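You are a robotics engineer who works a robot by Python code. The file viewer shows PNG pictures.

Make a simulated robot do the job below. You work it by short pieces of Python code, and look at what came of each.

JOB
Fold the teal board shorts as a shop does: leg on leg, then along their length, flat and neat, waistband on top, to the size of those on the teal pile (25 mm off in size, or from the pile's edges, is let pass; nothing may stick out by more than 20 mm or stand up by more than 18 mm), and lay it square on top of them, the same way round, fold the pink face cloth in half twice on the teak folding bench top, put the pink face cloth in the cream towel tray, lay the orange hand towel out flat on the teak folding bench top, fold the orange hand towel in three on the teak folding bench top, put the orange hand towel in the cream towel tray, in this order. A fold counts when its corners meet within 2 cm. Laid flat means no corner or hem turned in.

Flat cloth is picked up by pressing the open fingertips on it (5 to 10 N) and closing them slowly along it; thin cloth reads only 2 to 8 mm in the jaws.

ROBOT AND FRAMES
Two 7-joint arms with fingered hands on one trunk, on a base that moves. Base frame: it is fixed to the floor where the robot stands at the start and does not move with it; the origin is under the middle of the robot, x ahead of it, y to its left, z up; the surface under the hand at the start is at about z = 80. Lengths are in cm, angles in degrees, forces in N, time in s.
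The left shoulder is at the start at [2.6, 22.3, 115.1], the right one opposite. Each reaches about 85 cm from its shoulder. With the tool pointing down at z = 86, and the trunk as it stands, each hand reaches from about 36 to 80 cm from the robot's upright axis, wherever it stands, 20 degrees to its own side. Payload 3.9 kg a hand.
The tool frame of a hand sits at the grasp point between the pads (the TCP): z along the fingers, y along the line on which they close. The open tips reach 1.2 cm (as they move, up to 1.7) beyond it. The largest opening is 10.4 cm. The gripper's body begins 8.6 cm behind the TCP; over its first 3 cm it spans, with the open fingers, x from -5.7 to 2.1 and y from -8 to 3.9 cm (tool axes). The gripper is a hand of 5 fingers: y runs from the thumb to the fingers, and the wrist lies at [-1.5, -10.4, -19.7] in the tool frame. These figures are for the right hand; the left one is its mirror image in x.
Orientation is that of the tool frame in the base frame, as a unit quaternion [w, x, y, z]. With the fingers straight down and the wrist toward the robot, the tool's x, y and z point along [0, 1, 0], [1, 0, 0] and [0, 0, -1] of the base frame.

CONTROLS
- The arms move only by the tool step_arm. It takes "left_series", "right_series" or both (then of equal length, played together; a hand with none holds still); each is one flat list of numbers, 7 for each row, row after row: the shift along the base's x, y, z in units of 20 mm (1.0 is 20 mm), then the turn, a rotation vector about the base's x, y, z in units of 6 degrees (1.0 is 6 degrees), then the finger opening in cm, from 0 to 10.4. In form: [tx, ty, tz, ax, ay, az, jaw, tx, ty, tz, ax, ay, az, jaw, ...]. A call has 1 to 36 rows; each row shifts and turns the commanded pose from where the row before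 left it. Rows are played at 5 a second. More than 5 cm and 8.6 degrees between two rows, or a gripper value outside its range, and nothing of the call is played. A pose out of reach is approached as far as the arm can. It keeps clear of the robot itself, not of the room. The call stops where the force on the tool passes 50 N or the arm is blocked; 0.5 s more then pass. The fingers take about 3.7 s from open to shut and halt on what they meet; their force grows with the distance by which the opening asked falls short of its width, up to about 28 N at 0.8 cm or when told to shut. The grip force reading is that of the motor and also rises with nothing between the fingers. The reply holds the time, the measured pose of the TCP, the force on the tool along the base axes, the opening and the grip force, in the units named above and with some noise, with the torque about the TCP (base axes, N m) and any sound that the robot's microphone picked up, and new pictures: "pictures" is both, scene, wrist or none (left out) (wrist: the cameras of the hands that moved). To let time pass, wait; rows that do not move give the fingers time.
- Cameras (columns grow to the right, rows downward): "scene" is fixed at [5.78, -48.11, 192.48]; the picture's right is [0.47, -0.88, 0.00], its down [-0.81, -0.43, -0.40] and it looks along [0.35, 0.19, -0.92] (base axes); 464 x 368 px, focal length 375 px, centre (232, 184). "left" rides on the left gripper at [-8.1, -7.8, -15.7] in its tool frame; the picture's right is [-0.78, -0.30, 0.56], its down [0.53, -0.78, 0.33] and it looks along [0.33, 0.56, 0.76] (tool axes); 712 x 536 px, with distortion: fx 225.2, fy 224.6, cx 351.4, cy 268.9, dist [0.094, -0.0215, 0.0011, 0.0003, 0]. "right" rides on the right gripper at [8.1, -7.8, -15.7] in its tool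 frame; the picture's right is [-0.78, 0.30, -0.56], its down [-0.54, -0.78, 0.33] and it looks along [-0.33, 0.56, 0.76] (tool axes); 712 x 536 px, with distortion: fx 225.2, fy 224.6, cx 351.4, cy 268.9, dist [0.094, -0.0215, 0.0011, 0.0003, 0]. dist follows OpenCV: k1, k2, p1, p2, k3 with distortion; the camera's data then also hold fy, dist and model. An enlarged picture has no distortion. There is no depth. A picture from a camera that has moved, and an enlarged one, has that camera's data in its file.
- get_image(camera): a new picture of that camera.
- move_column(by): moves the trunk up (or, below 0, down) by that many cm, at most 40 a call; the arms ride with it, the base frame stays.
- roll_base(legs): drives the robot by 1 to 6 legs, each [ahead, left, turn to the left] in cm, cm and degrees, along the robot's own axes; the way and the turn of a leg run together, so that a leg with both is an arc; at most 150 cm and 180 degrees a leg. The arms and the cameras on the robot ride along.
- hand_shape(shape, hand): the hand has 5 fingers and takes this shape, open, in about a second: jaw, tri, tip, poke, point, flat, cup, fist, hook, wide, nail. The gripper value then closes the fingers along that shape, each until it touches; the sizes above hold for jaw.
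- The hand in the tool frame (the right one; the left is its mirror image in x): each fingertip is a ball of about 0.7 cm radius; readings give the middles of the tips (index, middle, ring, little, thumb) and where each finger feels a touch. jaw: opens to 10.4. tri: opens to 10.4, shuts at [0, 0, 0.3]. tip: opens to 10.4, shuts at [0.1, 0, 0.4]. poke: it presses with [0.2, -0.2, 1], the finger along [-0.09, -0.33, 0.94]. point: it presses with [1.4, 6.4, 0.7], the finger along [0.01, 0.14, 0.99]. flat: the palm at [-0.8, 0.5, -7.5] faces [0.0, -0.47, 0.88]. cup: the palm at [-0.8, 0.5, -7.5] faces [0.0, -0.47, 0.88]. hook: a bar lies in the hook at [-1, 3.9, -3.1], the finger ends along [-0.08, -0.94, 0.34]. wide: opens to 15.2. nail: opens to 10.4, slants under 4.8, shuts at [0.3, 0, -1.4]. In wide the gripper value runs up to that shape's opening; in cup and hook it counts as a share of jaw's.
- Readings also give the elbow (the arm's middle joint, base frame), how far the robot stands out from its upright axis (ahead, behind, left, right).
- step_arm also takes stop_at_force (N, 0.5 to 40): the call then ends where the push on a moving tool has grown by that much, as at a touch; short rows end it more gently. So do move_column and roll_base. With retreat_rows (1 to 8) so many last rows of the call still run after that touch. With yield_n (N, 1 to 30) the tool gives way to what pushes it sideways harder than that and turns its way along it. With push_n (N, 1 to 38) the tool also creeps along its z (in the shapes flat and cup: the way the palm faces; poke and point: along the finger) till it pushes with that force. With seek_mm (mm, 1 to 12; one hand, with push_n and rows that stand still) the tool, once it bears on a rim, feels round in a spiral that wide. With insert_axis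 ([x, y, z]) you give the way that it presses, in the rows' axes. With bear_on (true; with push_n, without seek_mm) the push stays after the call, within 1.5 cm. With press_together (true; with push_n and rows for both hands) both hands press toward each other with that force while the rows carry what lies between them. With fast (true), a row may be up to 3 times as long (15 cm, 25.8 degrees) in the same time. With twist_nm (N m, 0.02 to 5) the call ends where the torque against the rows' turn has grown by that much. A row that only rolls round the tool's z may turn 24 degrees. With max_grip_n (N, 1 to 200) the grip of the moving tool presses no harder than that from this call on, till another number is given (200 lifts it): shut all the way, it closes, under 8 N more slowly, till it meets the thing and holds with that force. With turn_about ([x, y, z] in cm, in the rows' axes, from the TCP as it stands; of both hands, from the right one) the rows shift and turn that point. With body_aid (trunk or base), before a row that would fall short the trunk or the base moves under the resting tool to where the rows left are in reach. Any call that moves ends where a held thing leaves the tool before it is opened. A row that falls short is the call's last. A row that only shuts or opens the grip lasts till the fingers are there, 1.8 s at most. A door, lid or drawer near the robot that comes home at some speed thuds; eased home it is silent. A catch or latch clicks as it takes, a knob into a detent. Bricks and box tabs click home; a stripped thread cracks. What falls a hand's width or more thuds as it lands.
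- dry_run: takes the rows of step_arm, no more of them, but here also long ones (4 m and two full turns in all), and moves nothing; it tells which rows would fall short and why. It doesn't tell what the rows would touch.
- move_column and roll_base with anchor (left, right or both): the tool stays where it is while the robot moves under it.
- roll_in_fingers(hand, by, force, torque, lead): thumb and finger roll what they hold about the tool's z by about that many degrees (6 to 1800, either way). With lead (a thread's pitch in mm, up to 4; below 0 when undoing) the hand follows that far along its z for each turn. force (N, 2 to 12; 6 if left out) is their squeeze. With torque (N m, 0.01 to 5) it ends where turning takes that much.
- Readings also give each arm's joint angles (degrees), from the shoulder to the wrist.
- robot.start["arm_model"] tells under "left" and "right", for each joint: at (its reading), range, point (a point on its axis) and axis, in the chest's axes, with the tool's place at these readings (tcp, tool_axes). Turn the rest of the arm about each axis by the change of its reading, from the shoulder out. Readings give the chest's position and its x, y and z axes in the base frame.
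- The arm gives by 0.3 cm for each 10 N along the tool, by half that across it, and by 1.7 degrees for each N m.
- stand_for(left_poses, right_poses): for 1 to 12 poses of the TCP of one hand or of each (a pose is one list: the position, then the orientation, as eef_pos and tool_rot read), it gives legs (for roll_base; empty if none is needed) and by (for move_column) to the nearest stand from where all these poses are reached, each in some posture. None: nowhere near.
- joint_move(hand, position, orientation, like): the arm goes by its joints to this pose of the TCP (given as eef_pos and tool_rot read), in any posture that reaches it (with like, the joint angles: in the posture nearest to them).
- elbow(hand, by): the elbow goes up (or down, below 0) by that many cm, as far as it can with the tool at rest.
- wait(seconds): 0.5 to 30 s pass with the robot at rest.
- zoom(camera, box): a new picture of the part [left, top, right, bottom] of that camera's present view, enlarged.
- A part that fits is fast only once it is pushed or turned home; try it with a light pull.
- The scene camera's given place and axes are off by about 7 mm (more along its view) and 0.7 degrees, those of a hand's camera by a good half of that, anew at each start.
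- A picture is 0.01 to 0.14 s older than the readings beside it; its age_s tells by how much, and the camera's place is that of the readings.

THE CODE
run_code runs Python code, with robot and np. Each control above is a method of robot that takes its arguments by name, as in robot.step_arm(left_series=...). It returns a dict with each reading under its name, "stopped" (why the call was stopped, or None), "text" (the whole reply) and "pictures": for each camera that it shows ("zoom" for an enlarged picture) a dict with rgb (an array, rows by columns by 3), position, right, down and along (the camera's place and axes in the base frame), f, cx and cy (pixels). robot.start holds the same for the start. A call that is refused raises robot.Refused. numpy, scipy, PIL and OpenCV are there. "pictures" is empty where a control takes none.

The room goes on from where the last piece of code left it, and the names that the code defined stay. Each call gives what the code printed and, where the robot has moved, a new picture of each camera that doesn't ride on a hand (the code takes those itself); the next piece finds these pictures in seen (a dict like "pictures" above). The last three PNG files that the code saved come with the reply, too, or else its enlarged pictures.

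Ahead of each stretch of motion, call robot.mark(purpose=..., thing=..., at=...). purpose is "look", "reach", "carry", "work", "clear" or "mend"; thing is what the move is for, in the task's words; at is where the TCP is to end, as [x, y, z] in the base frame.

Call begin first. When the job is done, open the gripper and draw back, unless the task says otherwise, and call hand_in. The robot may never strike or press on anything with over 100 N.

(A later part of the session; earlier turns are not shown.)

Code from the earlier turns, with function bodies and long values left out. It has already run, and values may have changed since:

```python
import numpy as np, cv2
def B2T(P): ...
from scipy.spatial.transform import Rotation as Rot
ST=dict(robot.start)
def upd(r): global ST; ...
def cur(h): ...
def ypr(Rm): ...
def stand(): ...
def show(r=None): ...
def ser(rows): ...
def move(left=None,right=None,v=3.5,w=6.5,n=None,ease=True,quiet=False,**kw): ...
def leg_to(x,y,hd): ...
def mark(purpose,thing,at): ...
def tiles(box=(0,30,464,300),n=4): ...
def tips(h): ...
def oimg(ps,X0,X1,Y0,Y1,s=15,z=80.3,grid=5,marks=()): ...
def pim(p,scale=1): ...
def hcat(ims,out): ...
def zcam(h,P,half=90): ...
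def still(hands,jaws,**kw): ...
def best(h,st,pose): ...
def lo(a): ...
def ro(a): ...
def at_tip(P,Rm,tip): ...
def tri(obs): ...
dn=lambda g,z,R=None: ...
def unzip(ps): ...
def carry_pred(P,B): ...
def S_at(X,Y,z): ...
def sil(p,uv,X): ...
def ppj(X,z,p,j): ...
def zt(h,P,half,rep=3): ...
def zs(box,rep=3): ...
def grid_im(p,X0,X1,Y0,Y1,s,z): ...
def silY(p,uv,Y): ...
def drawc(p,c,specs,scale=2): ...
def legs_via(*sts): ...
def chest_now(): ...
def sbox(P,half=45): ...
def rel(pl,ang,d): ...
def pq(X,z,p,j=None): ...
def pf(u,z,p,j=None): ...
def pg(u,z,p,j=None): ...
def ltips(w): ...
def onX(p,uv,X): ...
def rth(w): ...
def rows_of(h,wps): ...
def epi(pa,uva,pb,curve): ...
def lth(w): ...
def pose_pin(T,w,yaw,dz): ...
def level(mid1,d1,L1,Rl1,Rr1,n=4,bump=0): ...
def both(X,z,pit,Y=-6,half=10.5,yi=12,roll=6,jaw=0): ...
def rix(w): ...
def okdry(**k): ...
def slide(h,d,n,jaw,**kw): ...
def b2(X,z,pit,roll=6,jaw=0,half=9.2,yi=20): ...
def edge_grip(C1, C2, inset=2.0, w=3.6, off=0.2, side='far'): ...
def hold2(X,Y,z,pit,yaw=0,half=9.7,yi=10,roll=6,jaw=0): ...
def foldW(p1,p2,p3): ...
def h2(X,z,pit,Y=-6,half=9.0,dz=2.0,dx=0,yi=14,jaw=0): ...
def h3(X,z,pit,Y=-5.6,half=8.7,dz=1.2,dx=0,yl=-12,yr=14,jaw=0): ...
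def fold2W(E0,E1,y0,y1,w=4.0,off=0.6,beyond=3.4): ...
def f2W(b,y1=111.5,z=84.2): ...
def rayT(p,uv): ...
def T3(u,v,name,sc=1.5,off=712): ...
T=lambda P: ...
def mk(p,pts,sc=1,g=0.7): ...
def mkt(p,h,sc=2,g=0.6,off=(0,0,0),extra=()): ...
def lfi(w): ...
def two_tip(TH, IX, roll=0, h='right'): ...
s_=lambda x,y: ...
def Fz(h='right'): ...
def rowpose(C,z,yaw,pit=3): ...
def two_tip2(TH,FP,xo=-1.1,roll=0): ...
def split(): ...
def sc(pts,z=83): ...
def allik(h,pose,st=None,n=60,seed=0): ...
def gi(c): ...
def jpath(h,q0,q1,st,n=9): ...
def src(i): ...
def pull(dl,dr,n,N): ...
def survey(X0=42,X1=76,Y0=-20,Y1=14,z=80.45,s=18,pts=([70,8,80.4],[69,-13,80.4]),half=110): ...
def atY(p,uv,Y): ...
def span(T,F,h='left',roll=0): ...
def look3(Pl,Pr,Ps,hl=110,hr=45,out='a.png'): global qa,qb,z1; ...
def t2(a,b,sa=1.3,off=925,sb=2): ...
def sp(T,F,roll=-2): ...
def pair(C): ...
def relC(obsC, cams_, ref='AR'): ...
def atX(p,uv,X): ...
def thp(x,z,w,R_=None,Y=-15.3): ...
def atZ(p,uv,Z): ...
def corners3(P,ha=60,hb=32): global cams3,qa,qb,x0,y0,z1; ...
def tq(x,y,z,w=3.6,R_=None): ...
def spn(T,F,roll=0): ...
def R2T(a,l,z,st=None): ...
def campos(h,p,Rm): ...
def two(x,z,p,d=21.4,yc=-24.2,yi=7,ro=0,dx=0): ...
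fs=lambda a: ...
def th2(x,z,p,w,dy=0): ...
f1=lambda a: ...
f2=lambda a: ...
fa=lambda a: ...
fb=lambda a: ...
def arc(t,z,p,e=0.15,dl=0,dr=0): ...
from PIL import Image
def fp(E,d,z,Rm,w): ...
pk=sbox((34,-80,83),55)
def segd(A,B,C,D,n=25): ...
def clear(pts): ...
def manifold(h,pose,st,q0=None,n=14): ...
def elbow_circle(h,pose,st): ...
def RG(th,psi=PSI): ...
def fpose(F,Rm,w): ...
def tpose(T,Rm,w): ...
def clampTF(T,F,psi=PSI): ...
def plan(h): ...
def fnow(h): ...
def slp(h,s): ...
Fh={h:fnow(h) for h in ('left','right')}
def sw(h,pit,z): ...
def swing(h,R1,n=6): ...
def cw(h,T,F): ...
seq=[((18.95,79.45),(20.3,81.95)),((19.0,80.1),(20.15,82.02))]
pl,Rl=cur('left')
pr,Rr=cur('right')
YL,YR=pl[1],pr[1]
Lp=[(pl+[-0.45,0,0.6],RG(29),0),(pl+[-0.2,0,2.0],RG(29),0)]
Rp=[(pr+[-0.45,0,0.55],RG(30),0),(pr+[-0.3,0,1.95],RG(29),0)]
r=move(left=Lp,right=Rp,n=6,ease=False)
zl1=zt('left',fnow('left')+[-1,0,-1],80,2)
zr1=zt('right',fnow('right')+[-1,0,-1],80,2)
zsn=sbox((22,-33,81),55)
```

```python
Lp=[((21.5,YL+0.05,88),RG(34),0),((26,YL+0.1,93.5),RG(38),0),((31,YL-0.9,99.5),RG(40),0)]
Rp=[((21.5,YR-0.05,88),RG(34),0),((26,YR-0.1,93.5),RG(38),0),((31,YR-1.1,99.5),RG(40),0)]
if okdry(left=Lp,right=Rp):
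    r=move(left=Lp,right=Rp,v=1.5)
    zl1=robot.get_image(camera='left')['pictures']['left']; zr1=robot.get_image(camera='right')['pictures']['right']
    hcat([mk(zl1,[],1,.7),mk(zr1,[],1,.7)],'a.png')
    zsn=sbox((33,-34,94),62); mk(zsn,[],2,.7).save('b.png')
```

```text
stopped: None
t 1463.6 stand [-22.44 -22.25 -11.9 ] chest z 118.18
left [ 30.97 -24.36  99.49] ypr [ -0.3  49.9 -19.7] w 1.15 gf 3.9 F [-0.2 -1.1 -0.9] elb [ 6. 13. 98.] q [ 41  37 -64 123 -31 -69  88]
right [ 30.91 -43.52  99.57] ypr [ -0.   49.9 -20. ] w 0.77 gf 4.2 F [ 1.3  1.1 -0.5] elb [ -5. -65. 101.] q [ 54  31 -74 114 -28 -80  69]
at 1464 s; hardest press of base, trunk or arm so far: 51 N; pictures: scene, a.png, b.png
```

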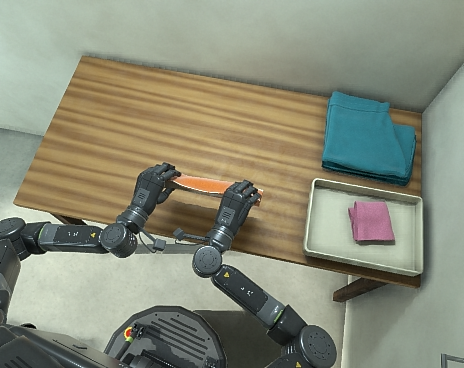

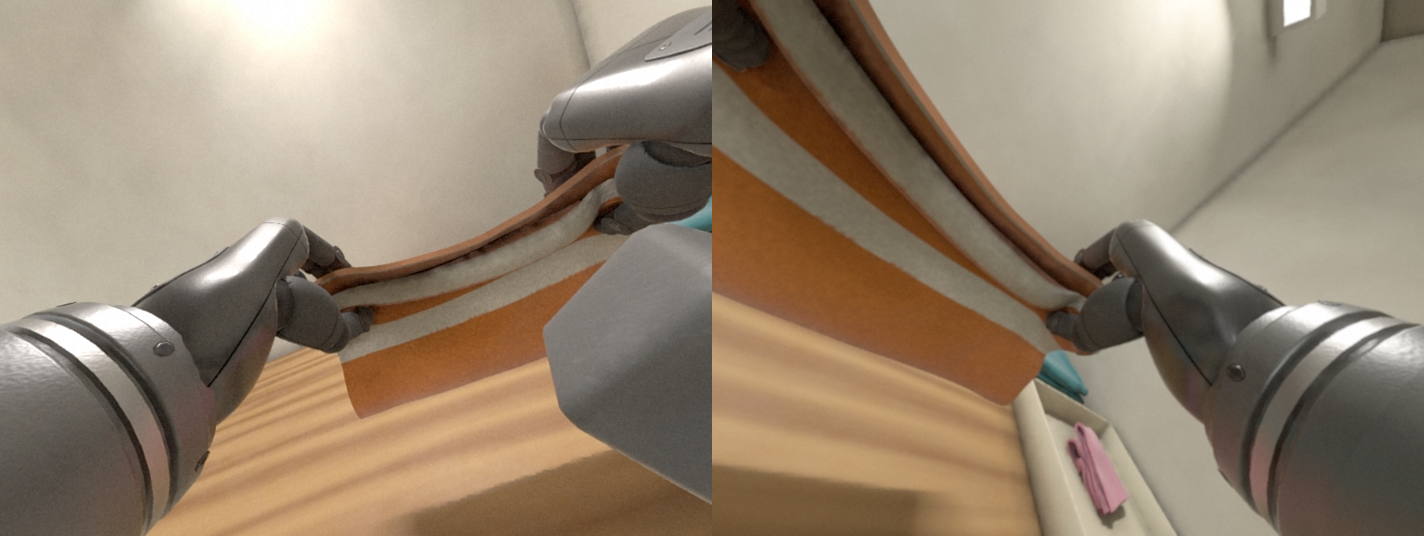

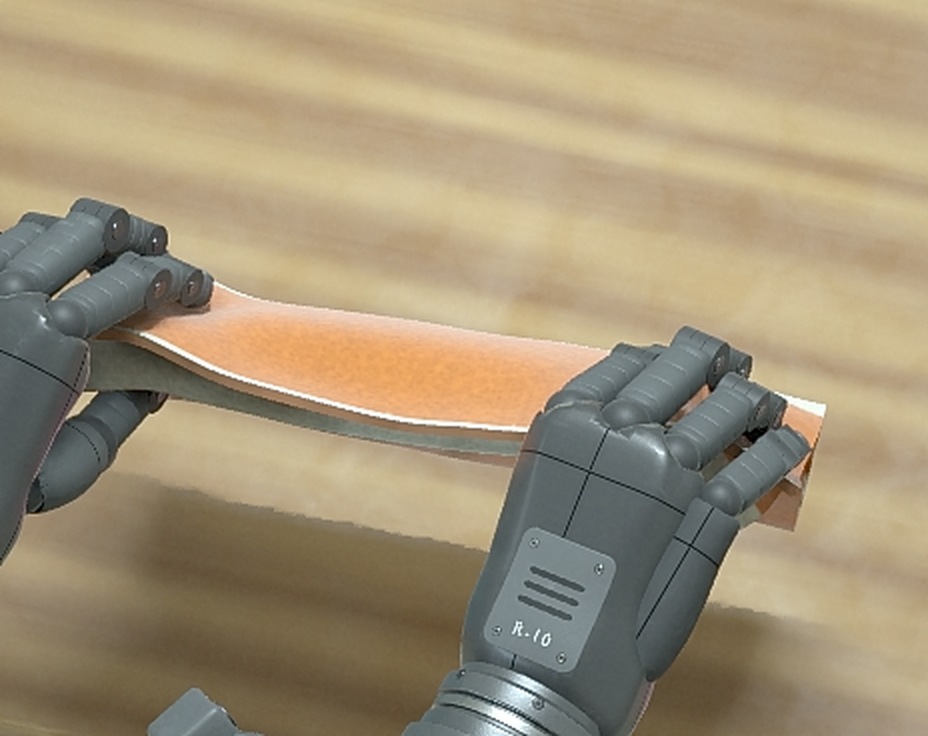

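```python
P,e=tri([(zsn,np.array([794,529])/2),(zr1,np.array([305,402]))]); print(P.round(2),e)
print([atX(zl1,uv,P[0]).round(1) for uv in [(360,417),(450,386),(545,356)]],[atX(zr1,uv,P[0]).round(1) for uv in [(305,402),(150,355),(0,297)]])
print(tips('left').round(1),tips('right').round(1))
stT=(-11,-28.5,-40)
# where the hands would be if they rode along unchanged
c=stand(); Rz=Rot.from_euler('z',stT[2]-c[2],degrees=True).as_matrix()
for h in ('left','right'): print(h,(Rz@(cur(h)[0]-[c[0],c[1],0])+[stT[0],stT[1],0]).round(1), (Rz@(B2T(ST[h+'_elbow'])-[c[0],c[1],0])+[stT[0],stT[1],0]).round(1))
print(leg_to(*stT))
```

```text
[ 31.17 -48.3   90.51] [1.1, 1.0]
[array([ 31.2, -21.2,  90.5]), array([ 31.2, -29.4,  90.2]), array([ 31.2, -37.4,  89.9])] [array([ 31.2, -48.2,  90.6]), array([ 31.2, -35.4,  89.7]), array([ 31.2, -29.3,  89.8])]
[[ 31.8 -25.1 100.2]
 [ 32.4 -23.4 100.1]
 [ 32.2 -21.8  99.3]
 [ 31.8 -20.   99.8]
 [ 30.3 -24.5  98.5]] [[ 32.2 -43.  100.1]
 [ 31.6 -44.7 100.5]
 [ 30.5 -46.2 100.5]
 [ 29.4 -47.1 101.8]
 [ 30.3 -43.6  98.4]]
left [ 35.1 -55.5  99.5] [ 30.6 -10.5  97.6]
right [ 26.  -72.4  99.6] [-15.6 -74.1 100.8]
[13.154649580640866, -0.6172781690369573, -28.1]
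at 1464 s; hardest press of base, trunk or arm so far: 51 N; pictures: none, as the robot has not moved
```

```python
HS2=9.58; YT=-79.5
def both(X,Z,th,Y=YT,a=0,jaw=0):
    Rz=Rot.from_euler('z',a,degrees=True).as_matrix()
    return [(np.array([X,Y,Z])+Rz@np.array([0,s*HS2,0]),Rz@RG(th),jaw) for s in (1,-1)]
land=[both(42,99,40),both(42,93.3,40),both(36,92,41),both(30.3,88,42),both(25,89,55)]
for st in [(-11,-28.5,-40),(-8,-30,-42),(-6,-30,-42),(-6,-32,-45),(-9,-32,-42),(-5,-28,-42)]:
    s2=(*st,2.9)
    ds=[[round(elbow_circle(h,a[i][:2],s2)[2]) for a in land] for i,h in enumerate(('left','right'))]
    cl=[]
    for a in land:
        m=manifold('right',a[1][:2],s2,n=4); cl.append(min([float(min(b[3])) for b in m]) if m else None)
    print(st,ds,cl,okdry(left=[a[0] for a in land],right=[a[1] for a in land],at=st))
```

```text
(-11, -28.5, -40) [[53, 55, 54, 55, 53], [59, 60, 57, 55, 50]] [8.2, 7.1, 7.3, 8.4, 4.7] True
(-8, -30, -42) [[50, 52, 52, 53, 51], [56, 58, 54, 53, 48]] [6.6, 7.0, 7.3, 8.4, 4.2] True
(-6, -30, -42) [[50, 52, 52, 53, 51], [55, 57, 53, 51, 47]] [6.0, 7.0, 7.3, 7.8, 4.3] True
(-6, -32, -45) [[47, 49, 49, 51, 48], [55, 57, 53, 51, 46]] [5.4, 7.0, 7.0, 8.0, 3.6] True
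(-9, -32, -42) [[49, 51, 50, 51, 49], [56, 58, 54, 52, 47]] [5.5, 7.1, 6.8, 6.8, 2.7] True
(-5, -28, -42) [[52, 54, 53, 55, 53], [55, 57, 54, 52, 48]] [7.3, 7.0, 7.3, 8.2, 5.0] True
at 1464 s; hardest press of base, trunk or arm so far: 51 N; pictures: scene
```

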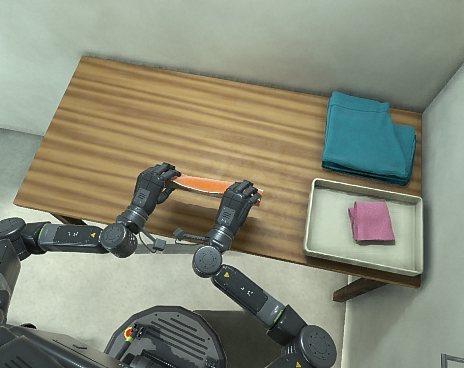

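```python
stT=(-6.5,-29,-42)
mark('carry','orange hand towel to the cream towel tray',(30.3,-70,88))
r=upd(robot.roll_base(legs=[leg_to(*stT)])); show(r)
pl,Rl=cur('left'); pr,Rr=cur('right')
d=pl-pr; a0=np.degrees(np.arctan2(d[1],d[0]))-90; c0=(pl+pr)/2; print(a0,c0,np.linalg.norm(d))
zl1=robot.get_image(camera='left')['pictures']['left']; zr1=robot.get_image(camera='right')['pictures']['right']
hcat([mk(zl1,[],1,.7),mk(zr1,[],1,.7)],'a.png')
```

```text
stopped: None
t 1466.2 stand [ -5.82 -29.61 -41.8 ] chest z 118.18
left [ 38.98 -57.29  99.43] ypr [-30.   49.8 -19.7] w 1.15 gf 3.7 F [-0.8 -1.1 -1.2] elb [ 36. -12.  98.] q [ 41  37 -64 123 -31 -69  88]
right [ 29.34 -73.9   99.49] ypr [-29.9  49.8 -20.1] w 0.74 gf 3.9 F [ 1.6  0.7 -0.3] elb [-12. -74. 101.] q [ 54  32 -74 114 -28 -80  69]
-30.12966091469964 [ 34.16 -65.59  99.46] 19.202669085312067
at 1467 s; hardest press of base, trunk or arm so far: 51 N; pictures: scene, a.png
```

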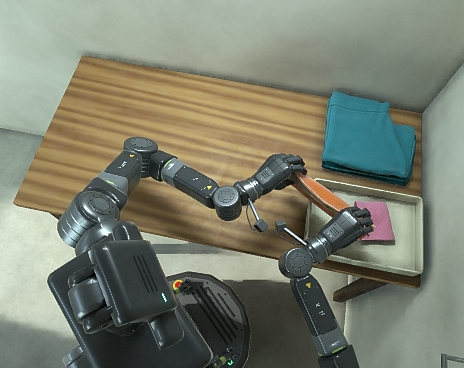

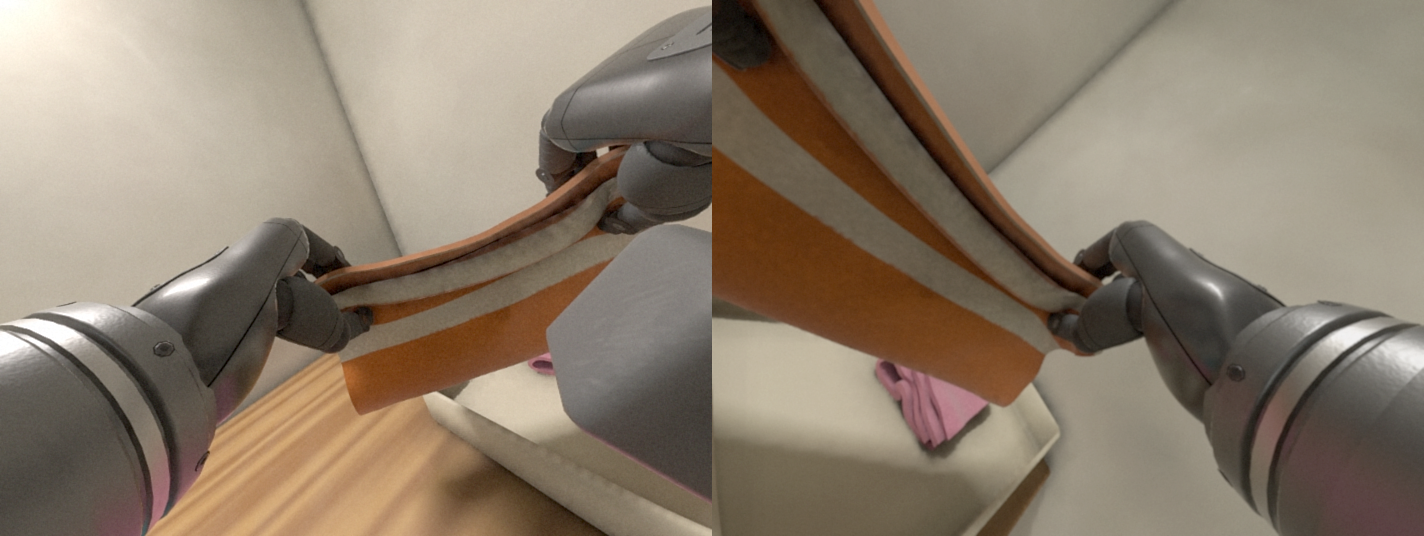

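```python
W=[]
for s,z in ((0.25,99.4),(0.5,99.2),(0.75,98.8),(0.95,97.8),(1.0,95.6)):
    W.append(both(c0[0]*(1-s)+41.0*s,z,40,Y=c0[1]*(1-s)+YT*s,a=a0*(1-s)))
Lp=[a[0] for a in W]; Rp=[a[1] for a in W]
if okdry(left=Lp,right=Rp):
    r=move(left=Lp,right=Rp,v=1.6,w=3,stop_at_force=None) if False else move(left=Lp,right=Rp,v=1.6,w=3)
    zl1=zt('left',(38,-76,86),130,2); zr1=zt('right',(38,-84,86),130,2)
    hcat([mk(zl1,[],1,.7),mk(zr1,[],1,.7)],'a.png')
    zsn=sbox((38,-80,88),55); mk(zsn,[],2,.7).save('b.png')
```

```text
stopped: None
t 1471.5 stand [ -5.82 -29.61 -41.8 ] chest z 118.16
left [ 40.95 -69.91  95.67] ypr [ -0.4  50.  -19.7] w 1.15 gf 4.0 F [-0.5 -0.7 -1. ] elb [ 27. -32.  96.] q [ 49  -1 -64  76 -47 -89  94]
right [ 40.96 -89.07  95.69] ypr [ -0.2  49.9 -19.6] w 0.7 gf 3.5 F [ 1.5  0.2 -0.9] elb [ -9. -74. 102.] q [ 58  26 -56  61 -37   0  80]
at 1472 s; hardest press of base, trunk or arm so far: 51 N; pictures: scene, a.png, b.png
```

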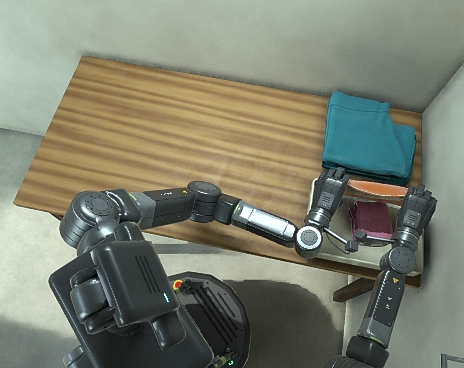

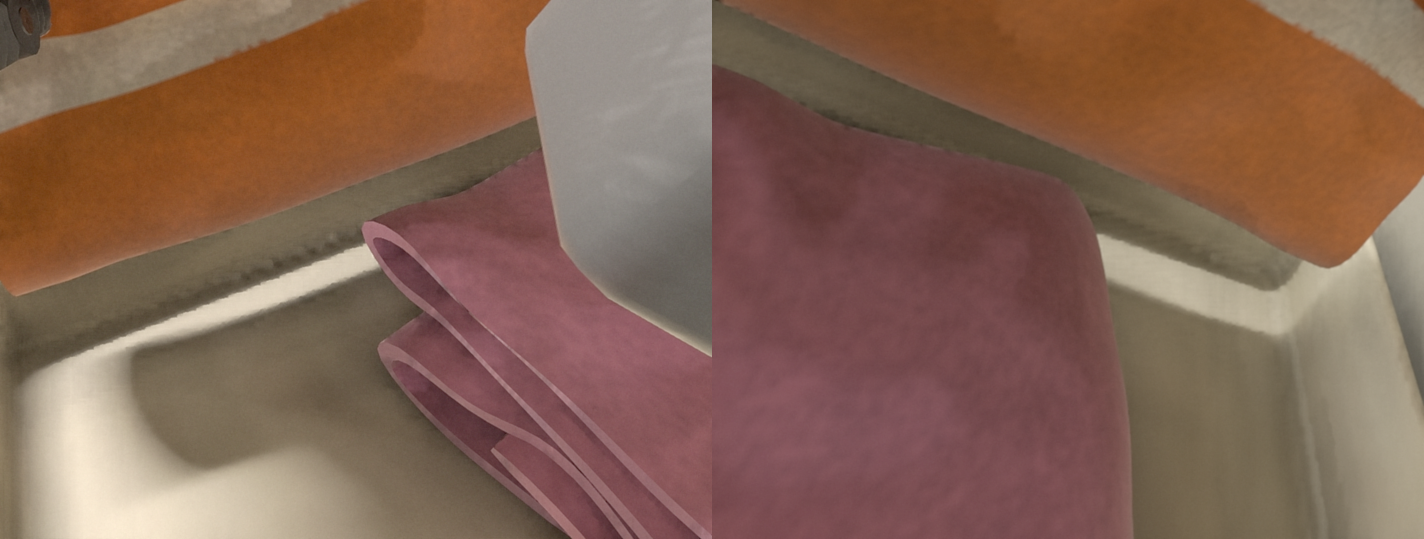

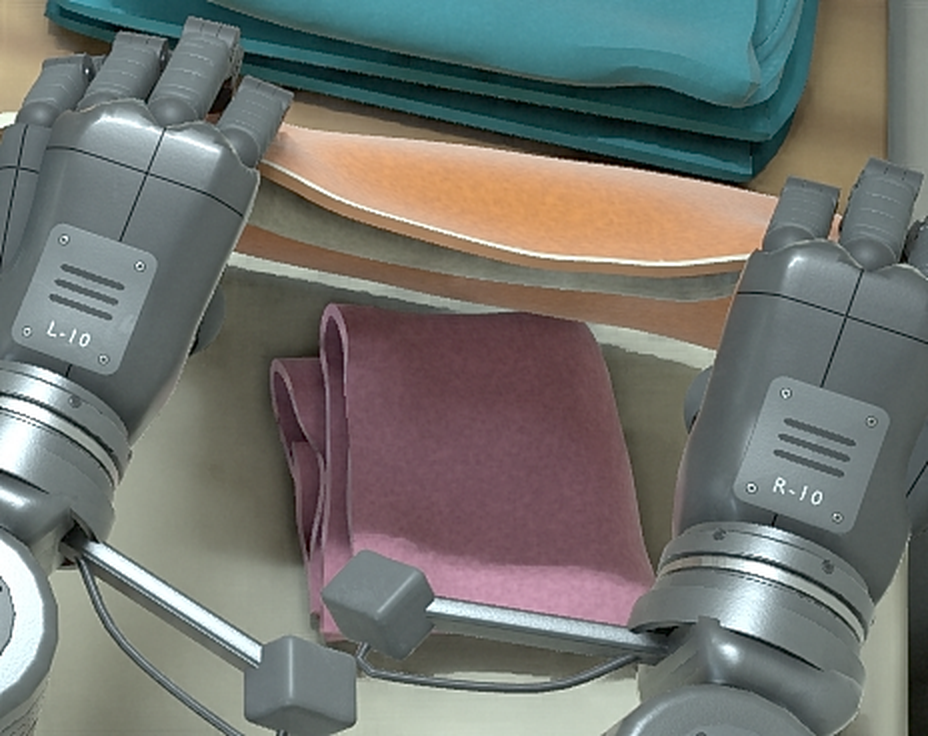

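```python
print('pink far-left top',tri([(zl1,np.array([370,222])),(zsn,np.array([330,305])/2)]))
print('pink far-right top',tri([(zr1,np.array([350,182])),(zsn,np.array([585,323])/2)]))
eS=[(x/2,y/2) for x,y in [(235,251),(400,285),(550,316),(715,348)]]
for uv in [(200,240),(300,210),(450,155)]: print(epi(zl1,uv,zsn,eS))
for uv in [(100,50),(250,110),(400,170)]: print(epi(zr1,uv,zsn,eS))
print([atX(zl1,uv,41.2).round(1) for uv in [(15,294)]],[atX(zr1,uv,41.2).round(1) for uv in [(620,268)]])
for a in (both(41,93.5,40),both(36,91.5,41),both(33,89.7,42),both(30.3,88,42),both(26,89,55)):
    print([campos(h,*b[:2]).round(1) for h,b in zip(('left','right'),a)],[(b[0]+b[1]@np.array([0,-8,-8.6])).round(1) for b in a])
```

```text
pink far-left top (array([ 41.07, -77.1 ,  84.7 ]), [6.4, 2.6])
pink far-right top (array([ 42.89, -85.93,  83.67]), [18.1, 7.2])
(array([ 41.87, -72.75,  85.73]), [11.2, 5.0], array([118., 126.]))
(array([ 42.34, -75.78,  84.9 ]), [1.3, 0.7], array([152., 133.]))
(array([ 42.31, -80.72,  84.8 ]), [1.0, 0.5], array([220., 147.]))
(array([ 42.23, -78.67,  85.07]), [3.5, 0.7], array([191., 141.]))
(array([ 42.08, -81.75,  85.24]), [0.2, 0.2], array([236., 150.]))
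(array([ 41.91, -85.51,  85.43]), [2.5, 0.8], array([288., 161.]))
[array([ 41.2, -66.6,  86.6])] [array([ 41.2, -93.5,  85.7])]
[array([ 22.6, -72.2,  98.8]), array([ 26.8, -76.1,  95.2])] [array([ 29.7, -67. ,  92.6]), array([ 29.7, -86.1,  92.6])]
[array([ 17.7, -72.2,  97.1]), array([ 21.8, -76.1,  93.5])] [array([ 24.7, -67. ,  90.8]), array([ 24.7, -86.1,  90.8])]
[array([ 14.8, -72.2,  95.6]), array([ 18.9, -76.1,  91.9])] [array([ 21.6, -67. ,  89.2]), array([ 21.6, -86.1,  89.2])]
[array([ 12.1, -72.2,  93.9]), array([ 16.2, -76.1,  90.2])] [array([ 18.9, -67. ,  87.5]), array([ 18.9, -86.1,  87.5])]
[array([  9.6, -72.2,  98.9]), array([ 12.7, -76.1,  94.3])] [array([ 14.8, -67. ,  91. ]), array([ 14.8, -86.1,  91. ])]
at 1472 s; hardest press of base, trunk or arm so far: 51 N; pictures: none, as the robot has not moved
```

```python
W=[both(39.9,95.1,40),both(37.6,94.3,40),both(34.9,92.7,41)]
Lp=[a[0] for a in W]; Rp=[a[1] for a in W]
if okdry(left=Lp,right=Rp):
    r=move(left=Lp,right=Rp,v=0.8,w=3)
    zl1=zt('left',(36,-76,86),130,2); zr1=zt('right',(36,-84,86),130,2)
    hcat([mk(zl1,[],1,.7),mk(zr1,[],1,.7)],'a.png')
    zsn=sbox((36,-80,86),55); mk(zsn,[],2,.7).save('b.png')
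```

```text
stopped: None
t 1474.1 stand [ -5.82 -29.61 -41.8 ] chest z 118.15
left [ 34.88 -69.92  92.68] ypr [ -0.1  49.2 -19.8] w 1.15 gf 4.1 F [-0.3 -0.8 -0.9] elb [ 27. -34.  99.] q [  55   -3  -83   75  -35 -102  105]
right [ 34.9  -89.07  92.64] ypr [  0.2  49.  -20.2] w 0.7 gf 3.9 F [ 1.5  0.4 -0.5] elb [-15. -74. 100.] q [ 48  34 -52  72 -38  -1  79]
at 1474 s; hardest press of base, trunk or arm so far: 51 N; pictures: scene, a.png, b.png
```

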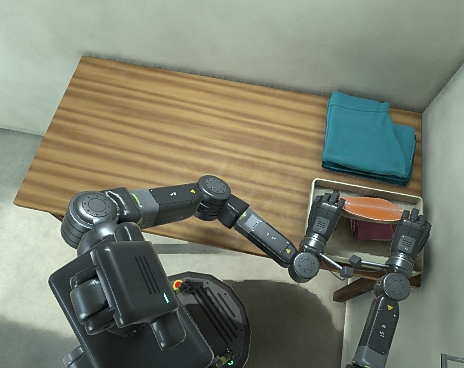

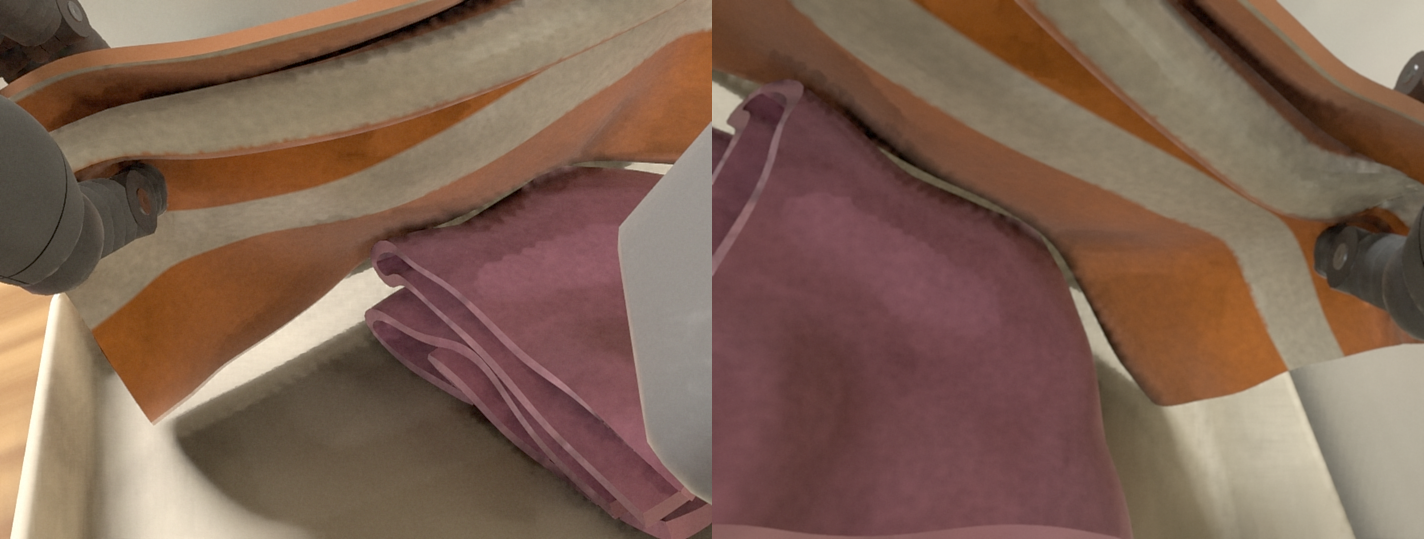

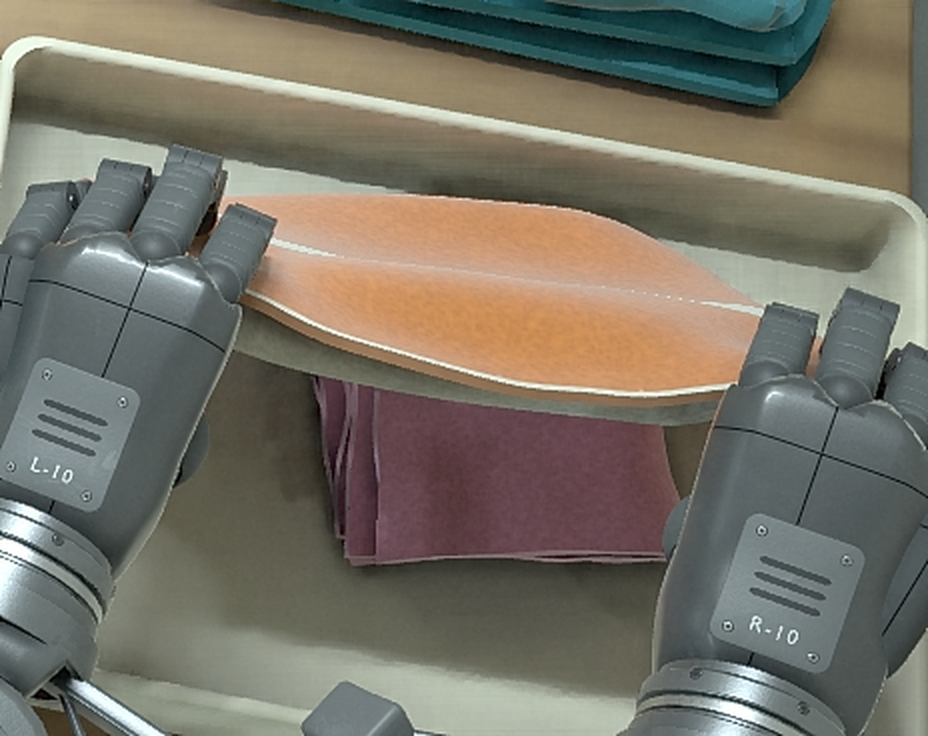

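```python
fl=robot.get_image(camera='left')['pictures']['left']; fr=robot.get_image(camera='right')['pictures']['right']
hcat([mk(fl,[],1,.6),mk(fr,[],1,.6)],'a.png')
zl2=zt('left',(37,-91,84),60,2); zr2=zt('right',(38,-68,84),90,2)
hcat([mk(zl2,[],1,.6),mk(zr2,[],1,.6)],'b.png')
for z in (81,82,83,84): print(z,'L',atZ(zl1,(155,423),z).round(1),'R',atZ(zr1,(445,403),z).round(1))
print(B2T(fl['position']).round(1),B2T(fr['position']).round(1))
```

```text
81 L [ 40.1 -66.6  81. ] R [ 40.3 -93.8  81. ]
82 L [ 38.8 -67.   82. ] R [ 38.8 -92.5  82. ]
83 L [ 37.4 -67.3  83. ] R [ 37.4 -91.2  83. ]
84 L [ 36.  -67.6  84. ] R [ 36.  -89.9  84. ]
[ 16.5 -72.2  98.3] [ 20.8 -76.1  94.6]
at 1474 s; hardest press of base, trunk or arm so far: 51 N; pictures: a.png, b.png
```

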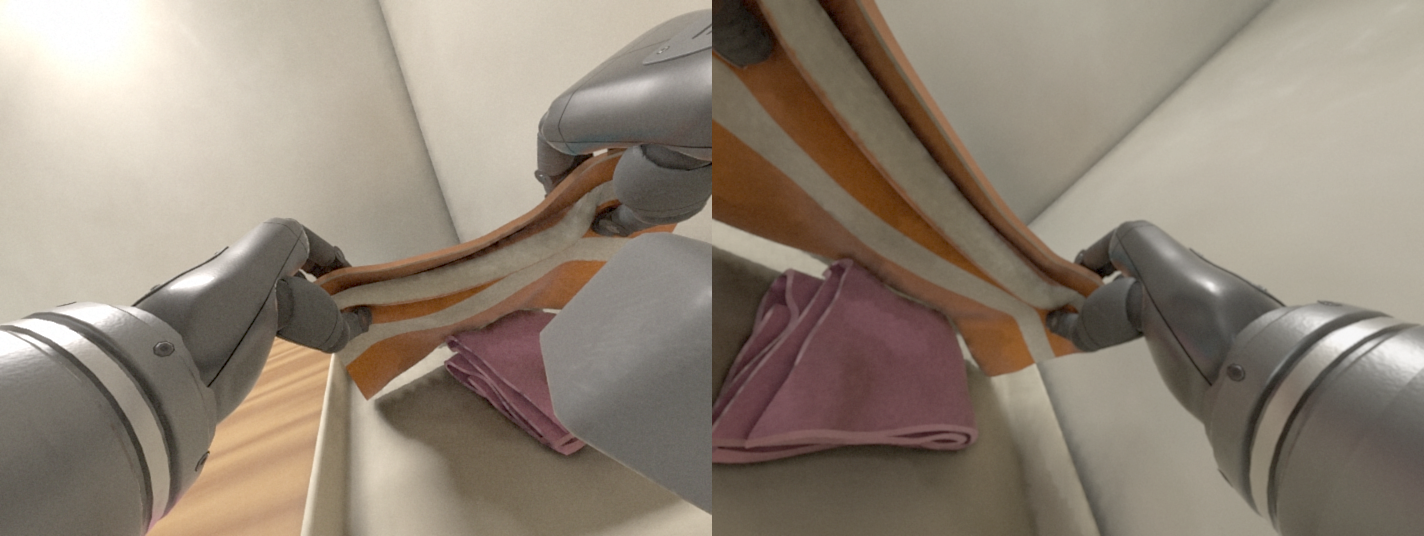

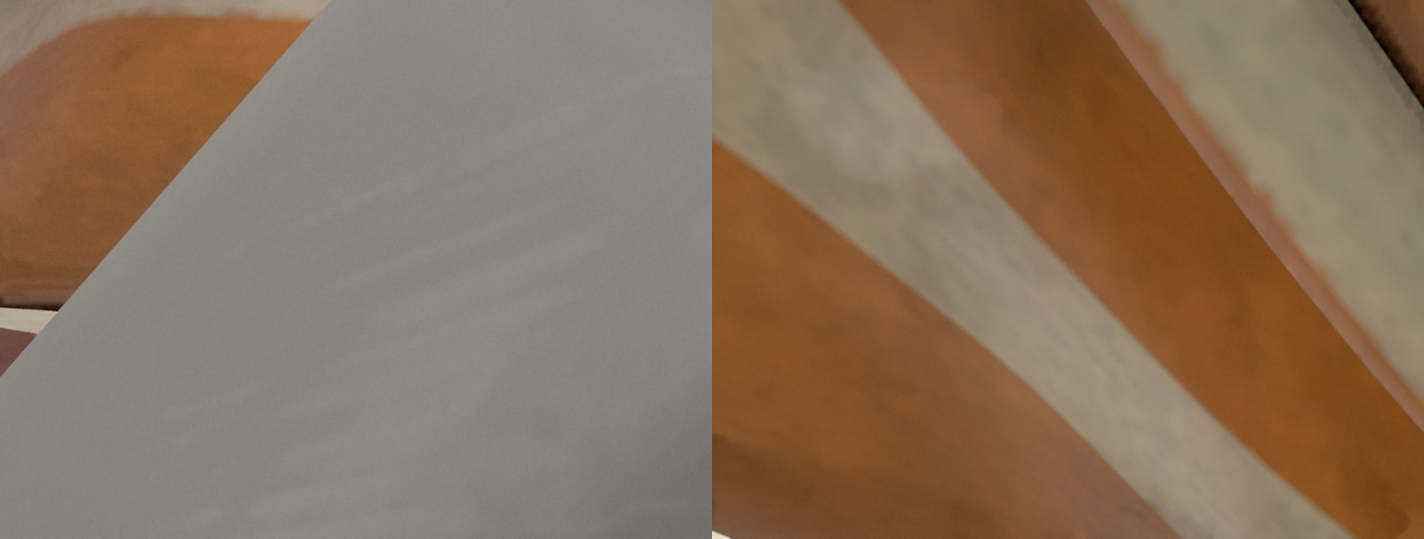

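```python
print([atZ(zsn,(x/2,y/2),85.5).round(1) for x,y in [(400,195),(500,200),(590,211)]])
W=[both(32.4,90.9,42),both(29.9,88.7,43)]
Lp=[a[0] for a in W]; Rp=[a[1] for a in W]
if okdry(left=Lp,right=Rp):
    r=move(left=Lp,right=Rp,v=0.7,w=3,stop_at_force=6)
    fl=robot.get_image(camera='left')['pictures']['left']; fr=robot.get_image(camera='right')['pictures']['right']
    hcat([mk(fl,[],1,.6),mk(fr,[],1,.6)],'a.png')
    zsn=sbox((34,-80,85),55); mk(zsn,[],2,.7).save('b.png'); oimg([zsn],18,50,-100,-60,s=22,z=85,grid=5).save('c.png')
    print(tips('left').round(1),tips('right').round(1))
```

```text
[array([ 42.4, -78.2,  85.5]), array([ 42.9, -81.8,  85.5]), array([ 43.2, -85. ,  85.5])]
stopped: None
t 1477.7 stand [ -5.82 -29.61 -41.8 ] chest z 118.15
left [ 29.95 -69.86  88.7 ] ypr [ -0.   47.2 -20.1] w 1.15 gf 4.0 F [-0.1 -1.1 -1.1] elb [ 24. -35.  97.] q [  50   -8  -85   71  -38 -104  108]
right [ 29.95 -89.04  88.73] ypr [  0.2  47.1 -20.3] w 0.7 gf 3.8 F [ 1.7  0.5 -0.3] elb [-19. -73.  98.] q [ 39  38 -45  77 -39   2  76]
[[ 30.8 -70.6  89.3]
 [ 31.4 -68.9  89.2]
 [ 31.2 -67.3  88.5]
 [ 30.7 -65.5  88.9]
 [ 29.3 -70.   87.7]] [[ 31.1 -88.6  89.1]
 [ 30.8 -90.1  89.5]
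 [ 29.6 -91.7  89.7]
 [ 28.6 -92.6  90.9]
 [ 29.3 -89.   87.6]]
at 1478 s; hardest press of base, trunk or arm so far: 51 N; pictures: scene, a.png, b.png, c.png
```

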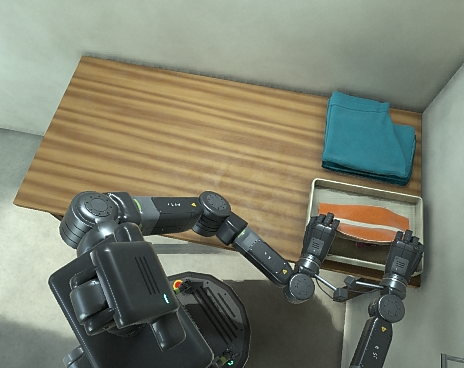

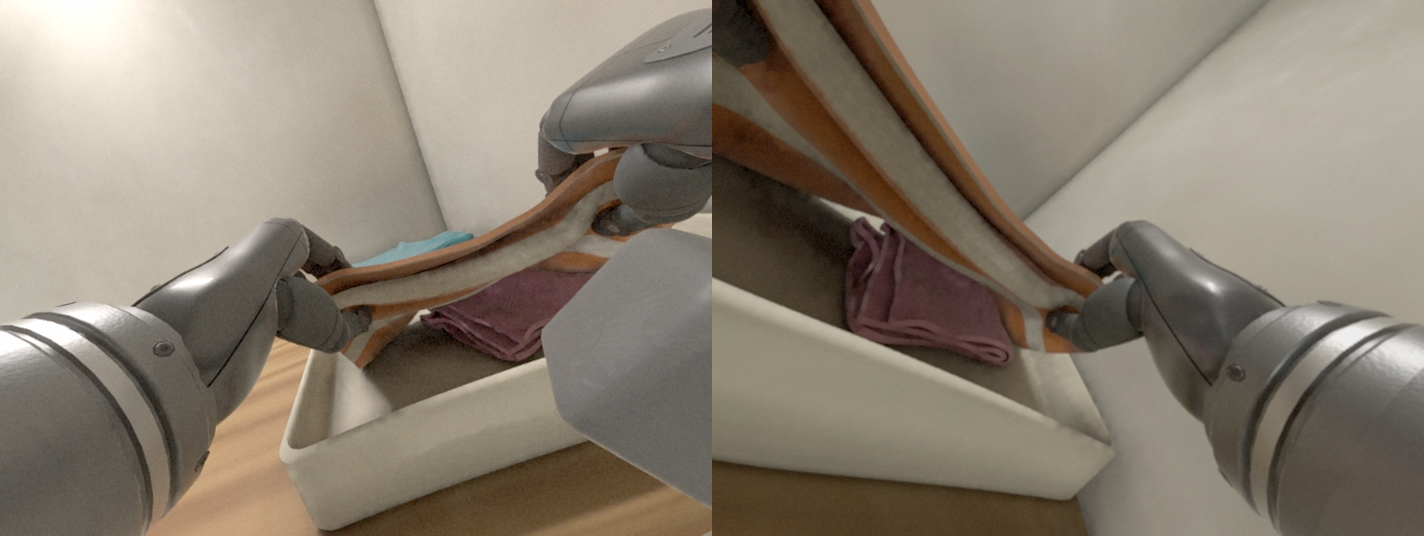

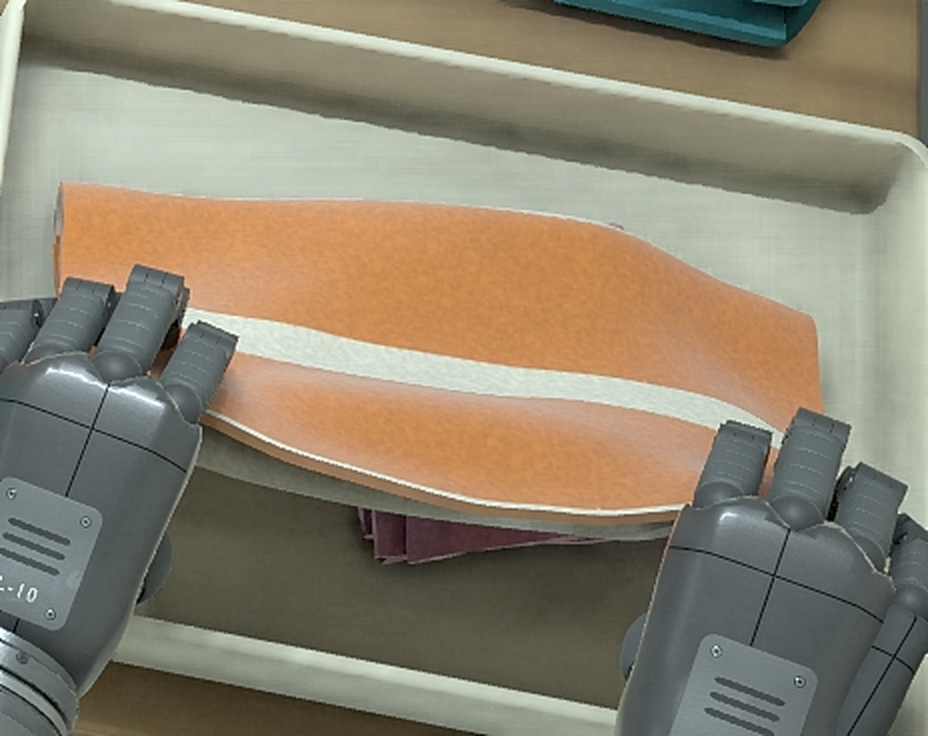

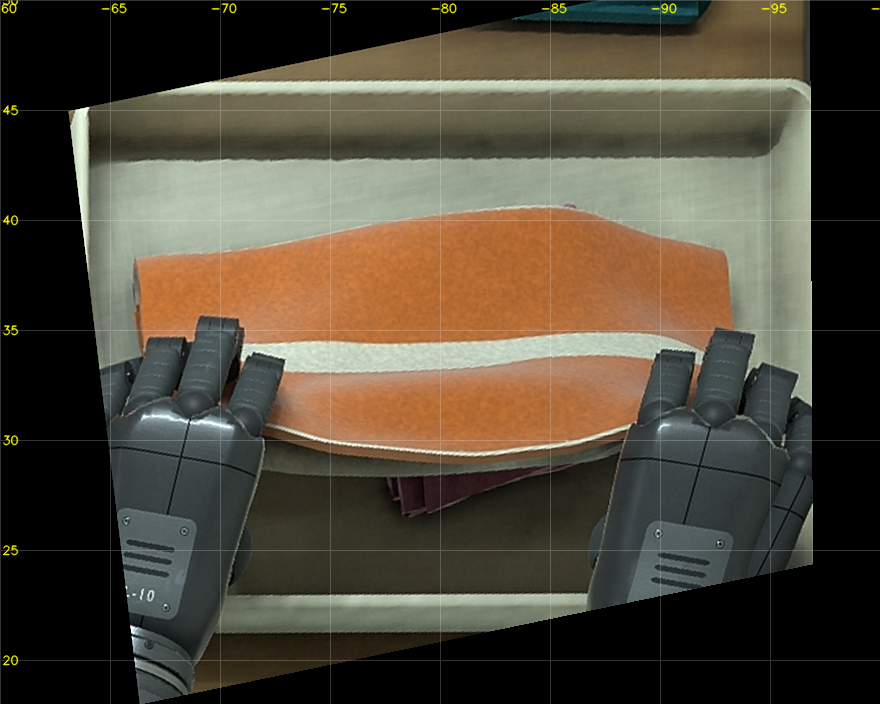

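```python
pk1=zt('left',(27.5,-78.5,82),45,4); pk2=zt('right',(27.5,-78.5,82),75,4); pk3=sbox((27.5,-79,82),39)
hcat([mk(pk1,[],1,.45),mk(pk2,[],1,.45)],'a.png'); mk(pk3,[],2,.5).save('b.png')
pk4=zt('right',(29,-87,82),70,4); pk5=zt('left',(34,-77,83),60,4)
hcat([mk(pk5,[],1,.45),mk(pk4,[],1,.45)],'c.png')
```

```text
at 1478 s; hardest press of base, trunk or arm so far: 51 N; pictures: a.png, b.png, c.png
```

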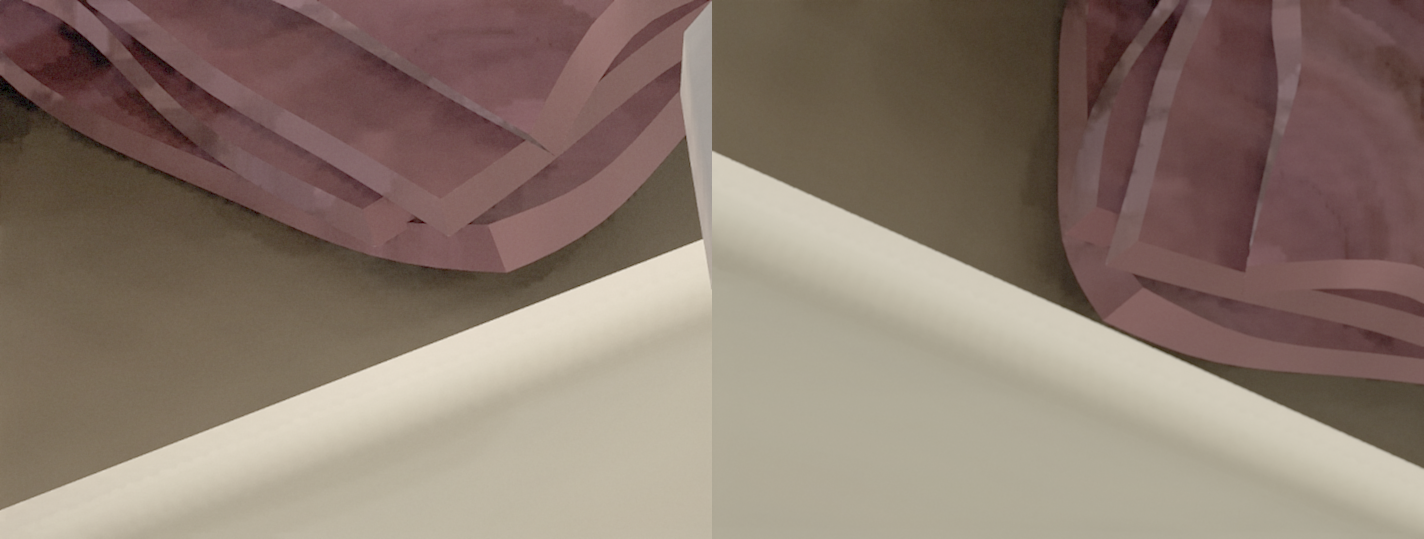

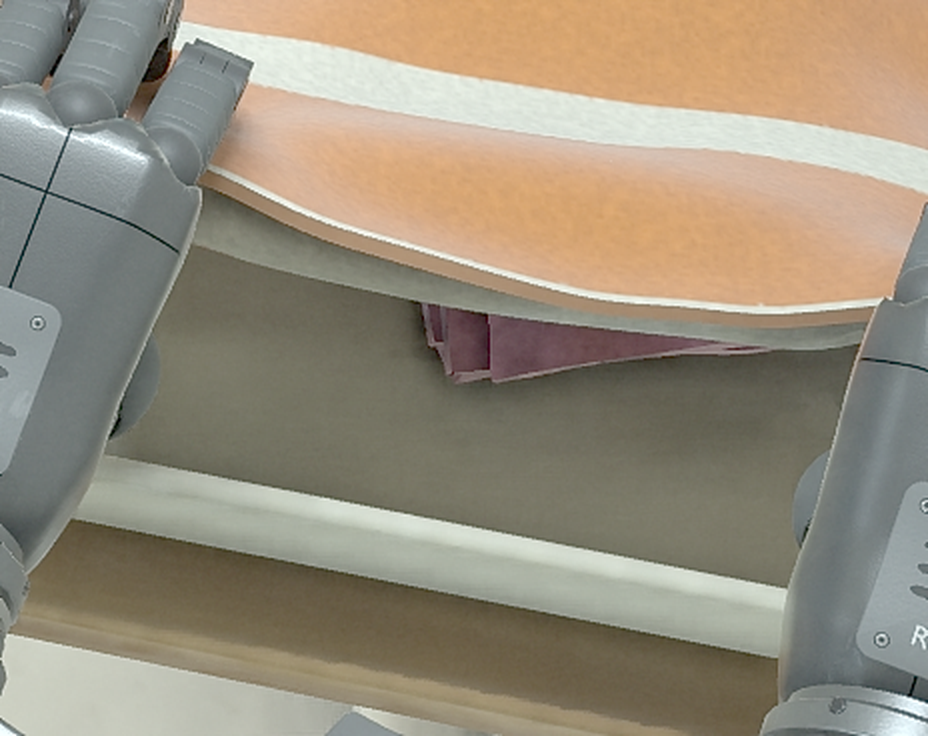

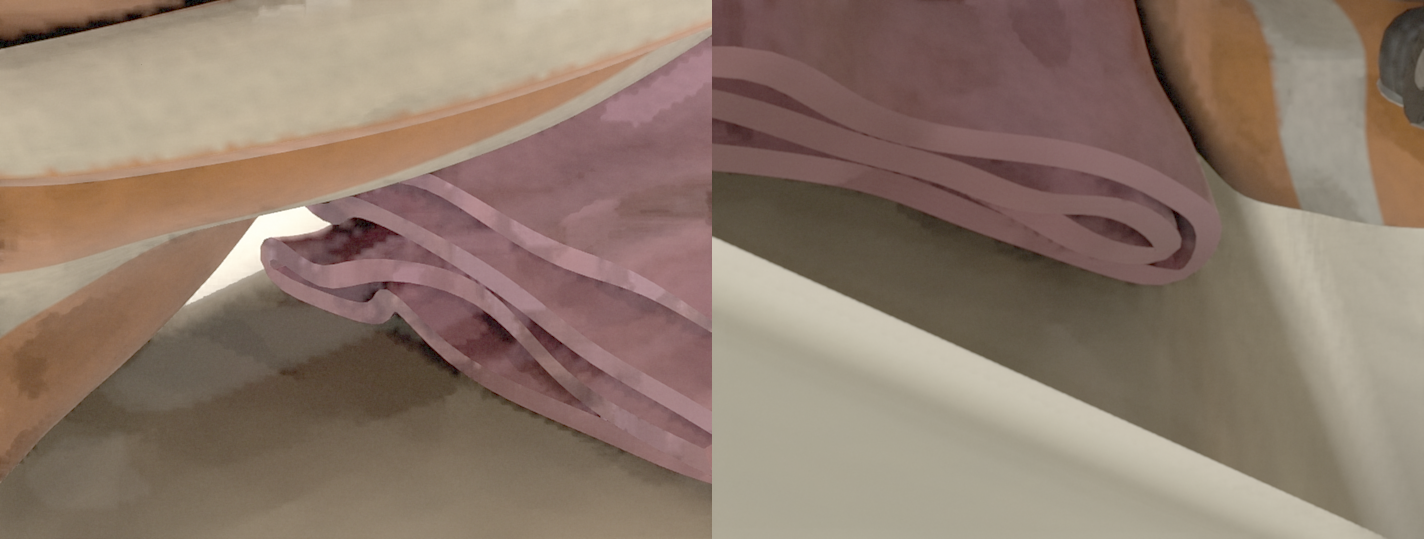

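```python
C={}
for k,o in {'1':((545,148),(535,266)),'2':((447,218),(402,254)),'3':((371,228),(370,226)),'4':((500,250),(410,307))}.items():
    C[k],e=tri([(pk1,np.array(o[0],float)),(pk2,np.array(o[1],float))]); print(k,C[k].round(2),e)
pair(C)
C={}
for k,o in {'1':((545,148),(493,381)),'2':((445,205),(452,373)),'3':((368,213),(428,345))}.items():
    C[k],e=tri([(pk1,np.array(o[0],float)),(pk3,np.array(o[1],float)/2)]); print(k,C[k].round(2),e)
pair(C)
# rim in the hand frame
print('rim',[atZ(pk1,uv,86).round(1) for uv in [(0,510),(700,240)]],[atZ(pk2,uv,86).round(1) for uv in [(0,152),(712,468)]],[atZ(pk3,(x/2,y/2),86).round(1) for x,y in [(110,456),(780,587)]])
```

```text
1 [ 25.38 -79.14  84.27] [6.4, 6.5]
2 [ 25.96 -78.5   83.46] [1.4, 1.8]
3 [ 27.26 -78.42  82.6 ] [0.9, 1.3]
4 [ 26.22 -78.95  82.81] [1.2, 0.9]
1 2 1.19 0.87
1 3 2.62 2.01
1 4 1.69 0.86
2 3 1.56 1.3
2 4 0.83 0.51
3 4 1.19 1.17
1 [ 27.43 -80.17  82.6 ] [4.8, 0.7]
2 [ 27.5  -79.2   82.36] [2.7, 0.3]
3 [ 28.19 -78.73  82.03] [10.6, 1.9]
1 2 1.0 0.97
1 3 1.73 1.63
2 3 0.9 0.84
rim [array([ 21.9, -73.5,  86. ]), array([ 21.9, -78. ,  86. ])] [array([ 22. , -76.1,  86. ]), array([ 22. , -79.8,  86. ])] [array([ 22.6, -70.2,  86. ]), array([ 22.8, -86.2,  86. ])]
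at 1478 s; hardest press of base, trunk or arm so far: 51 N; pictures: none, as the robot has not moved
```

```python
pk3=dict(pk3); pk3['rgb']=np.mean([sbox((27.5,-79,82),39)['rgb'] for i in range(6)],0)
def gam(im,g): return Image.fromarray((np.clip((np.asarray(im)/255.)**g,0,1)*255).astype(np.uint8))
a=oimg([pk],27,34,-83,-76,s=90,z=82.3,grid=1); b=oimg([pk3],25,32,-83.5,-76.5,s=90,z=82.3,grid=1)
hcat([a,gam(b,.55)],'a.png')
```

```text
at 1478 s; hardest press of base, trunk or arm so far: 51 N; pictures: a.png
```

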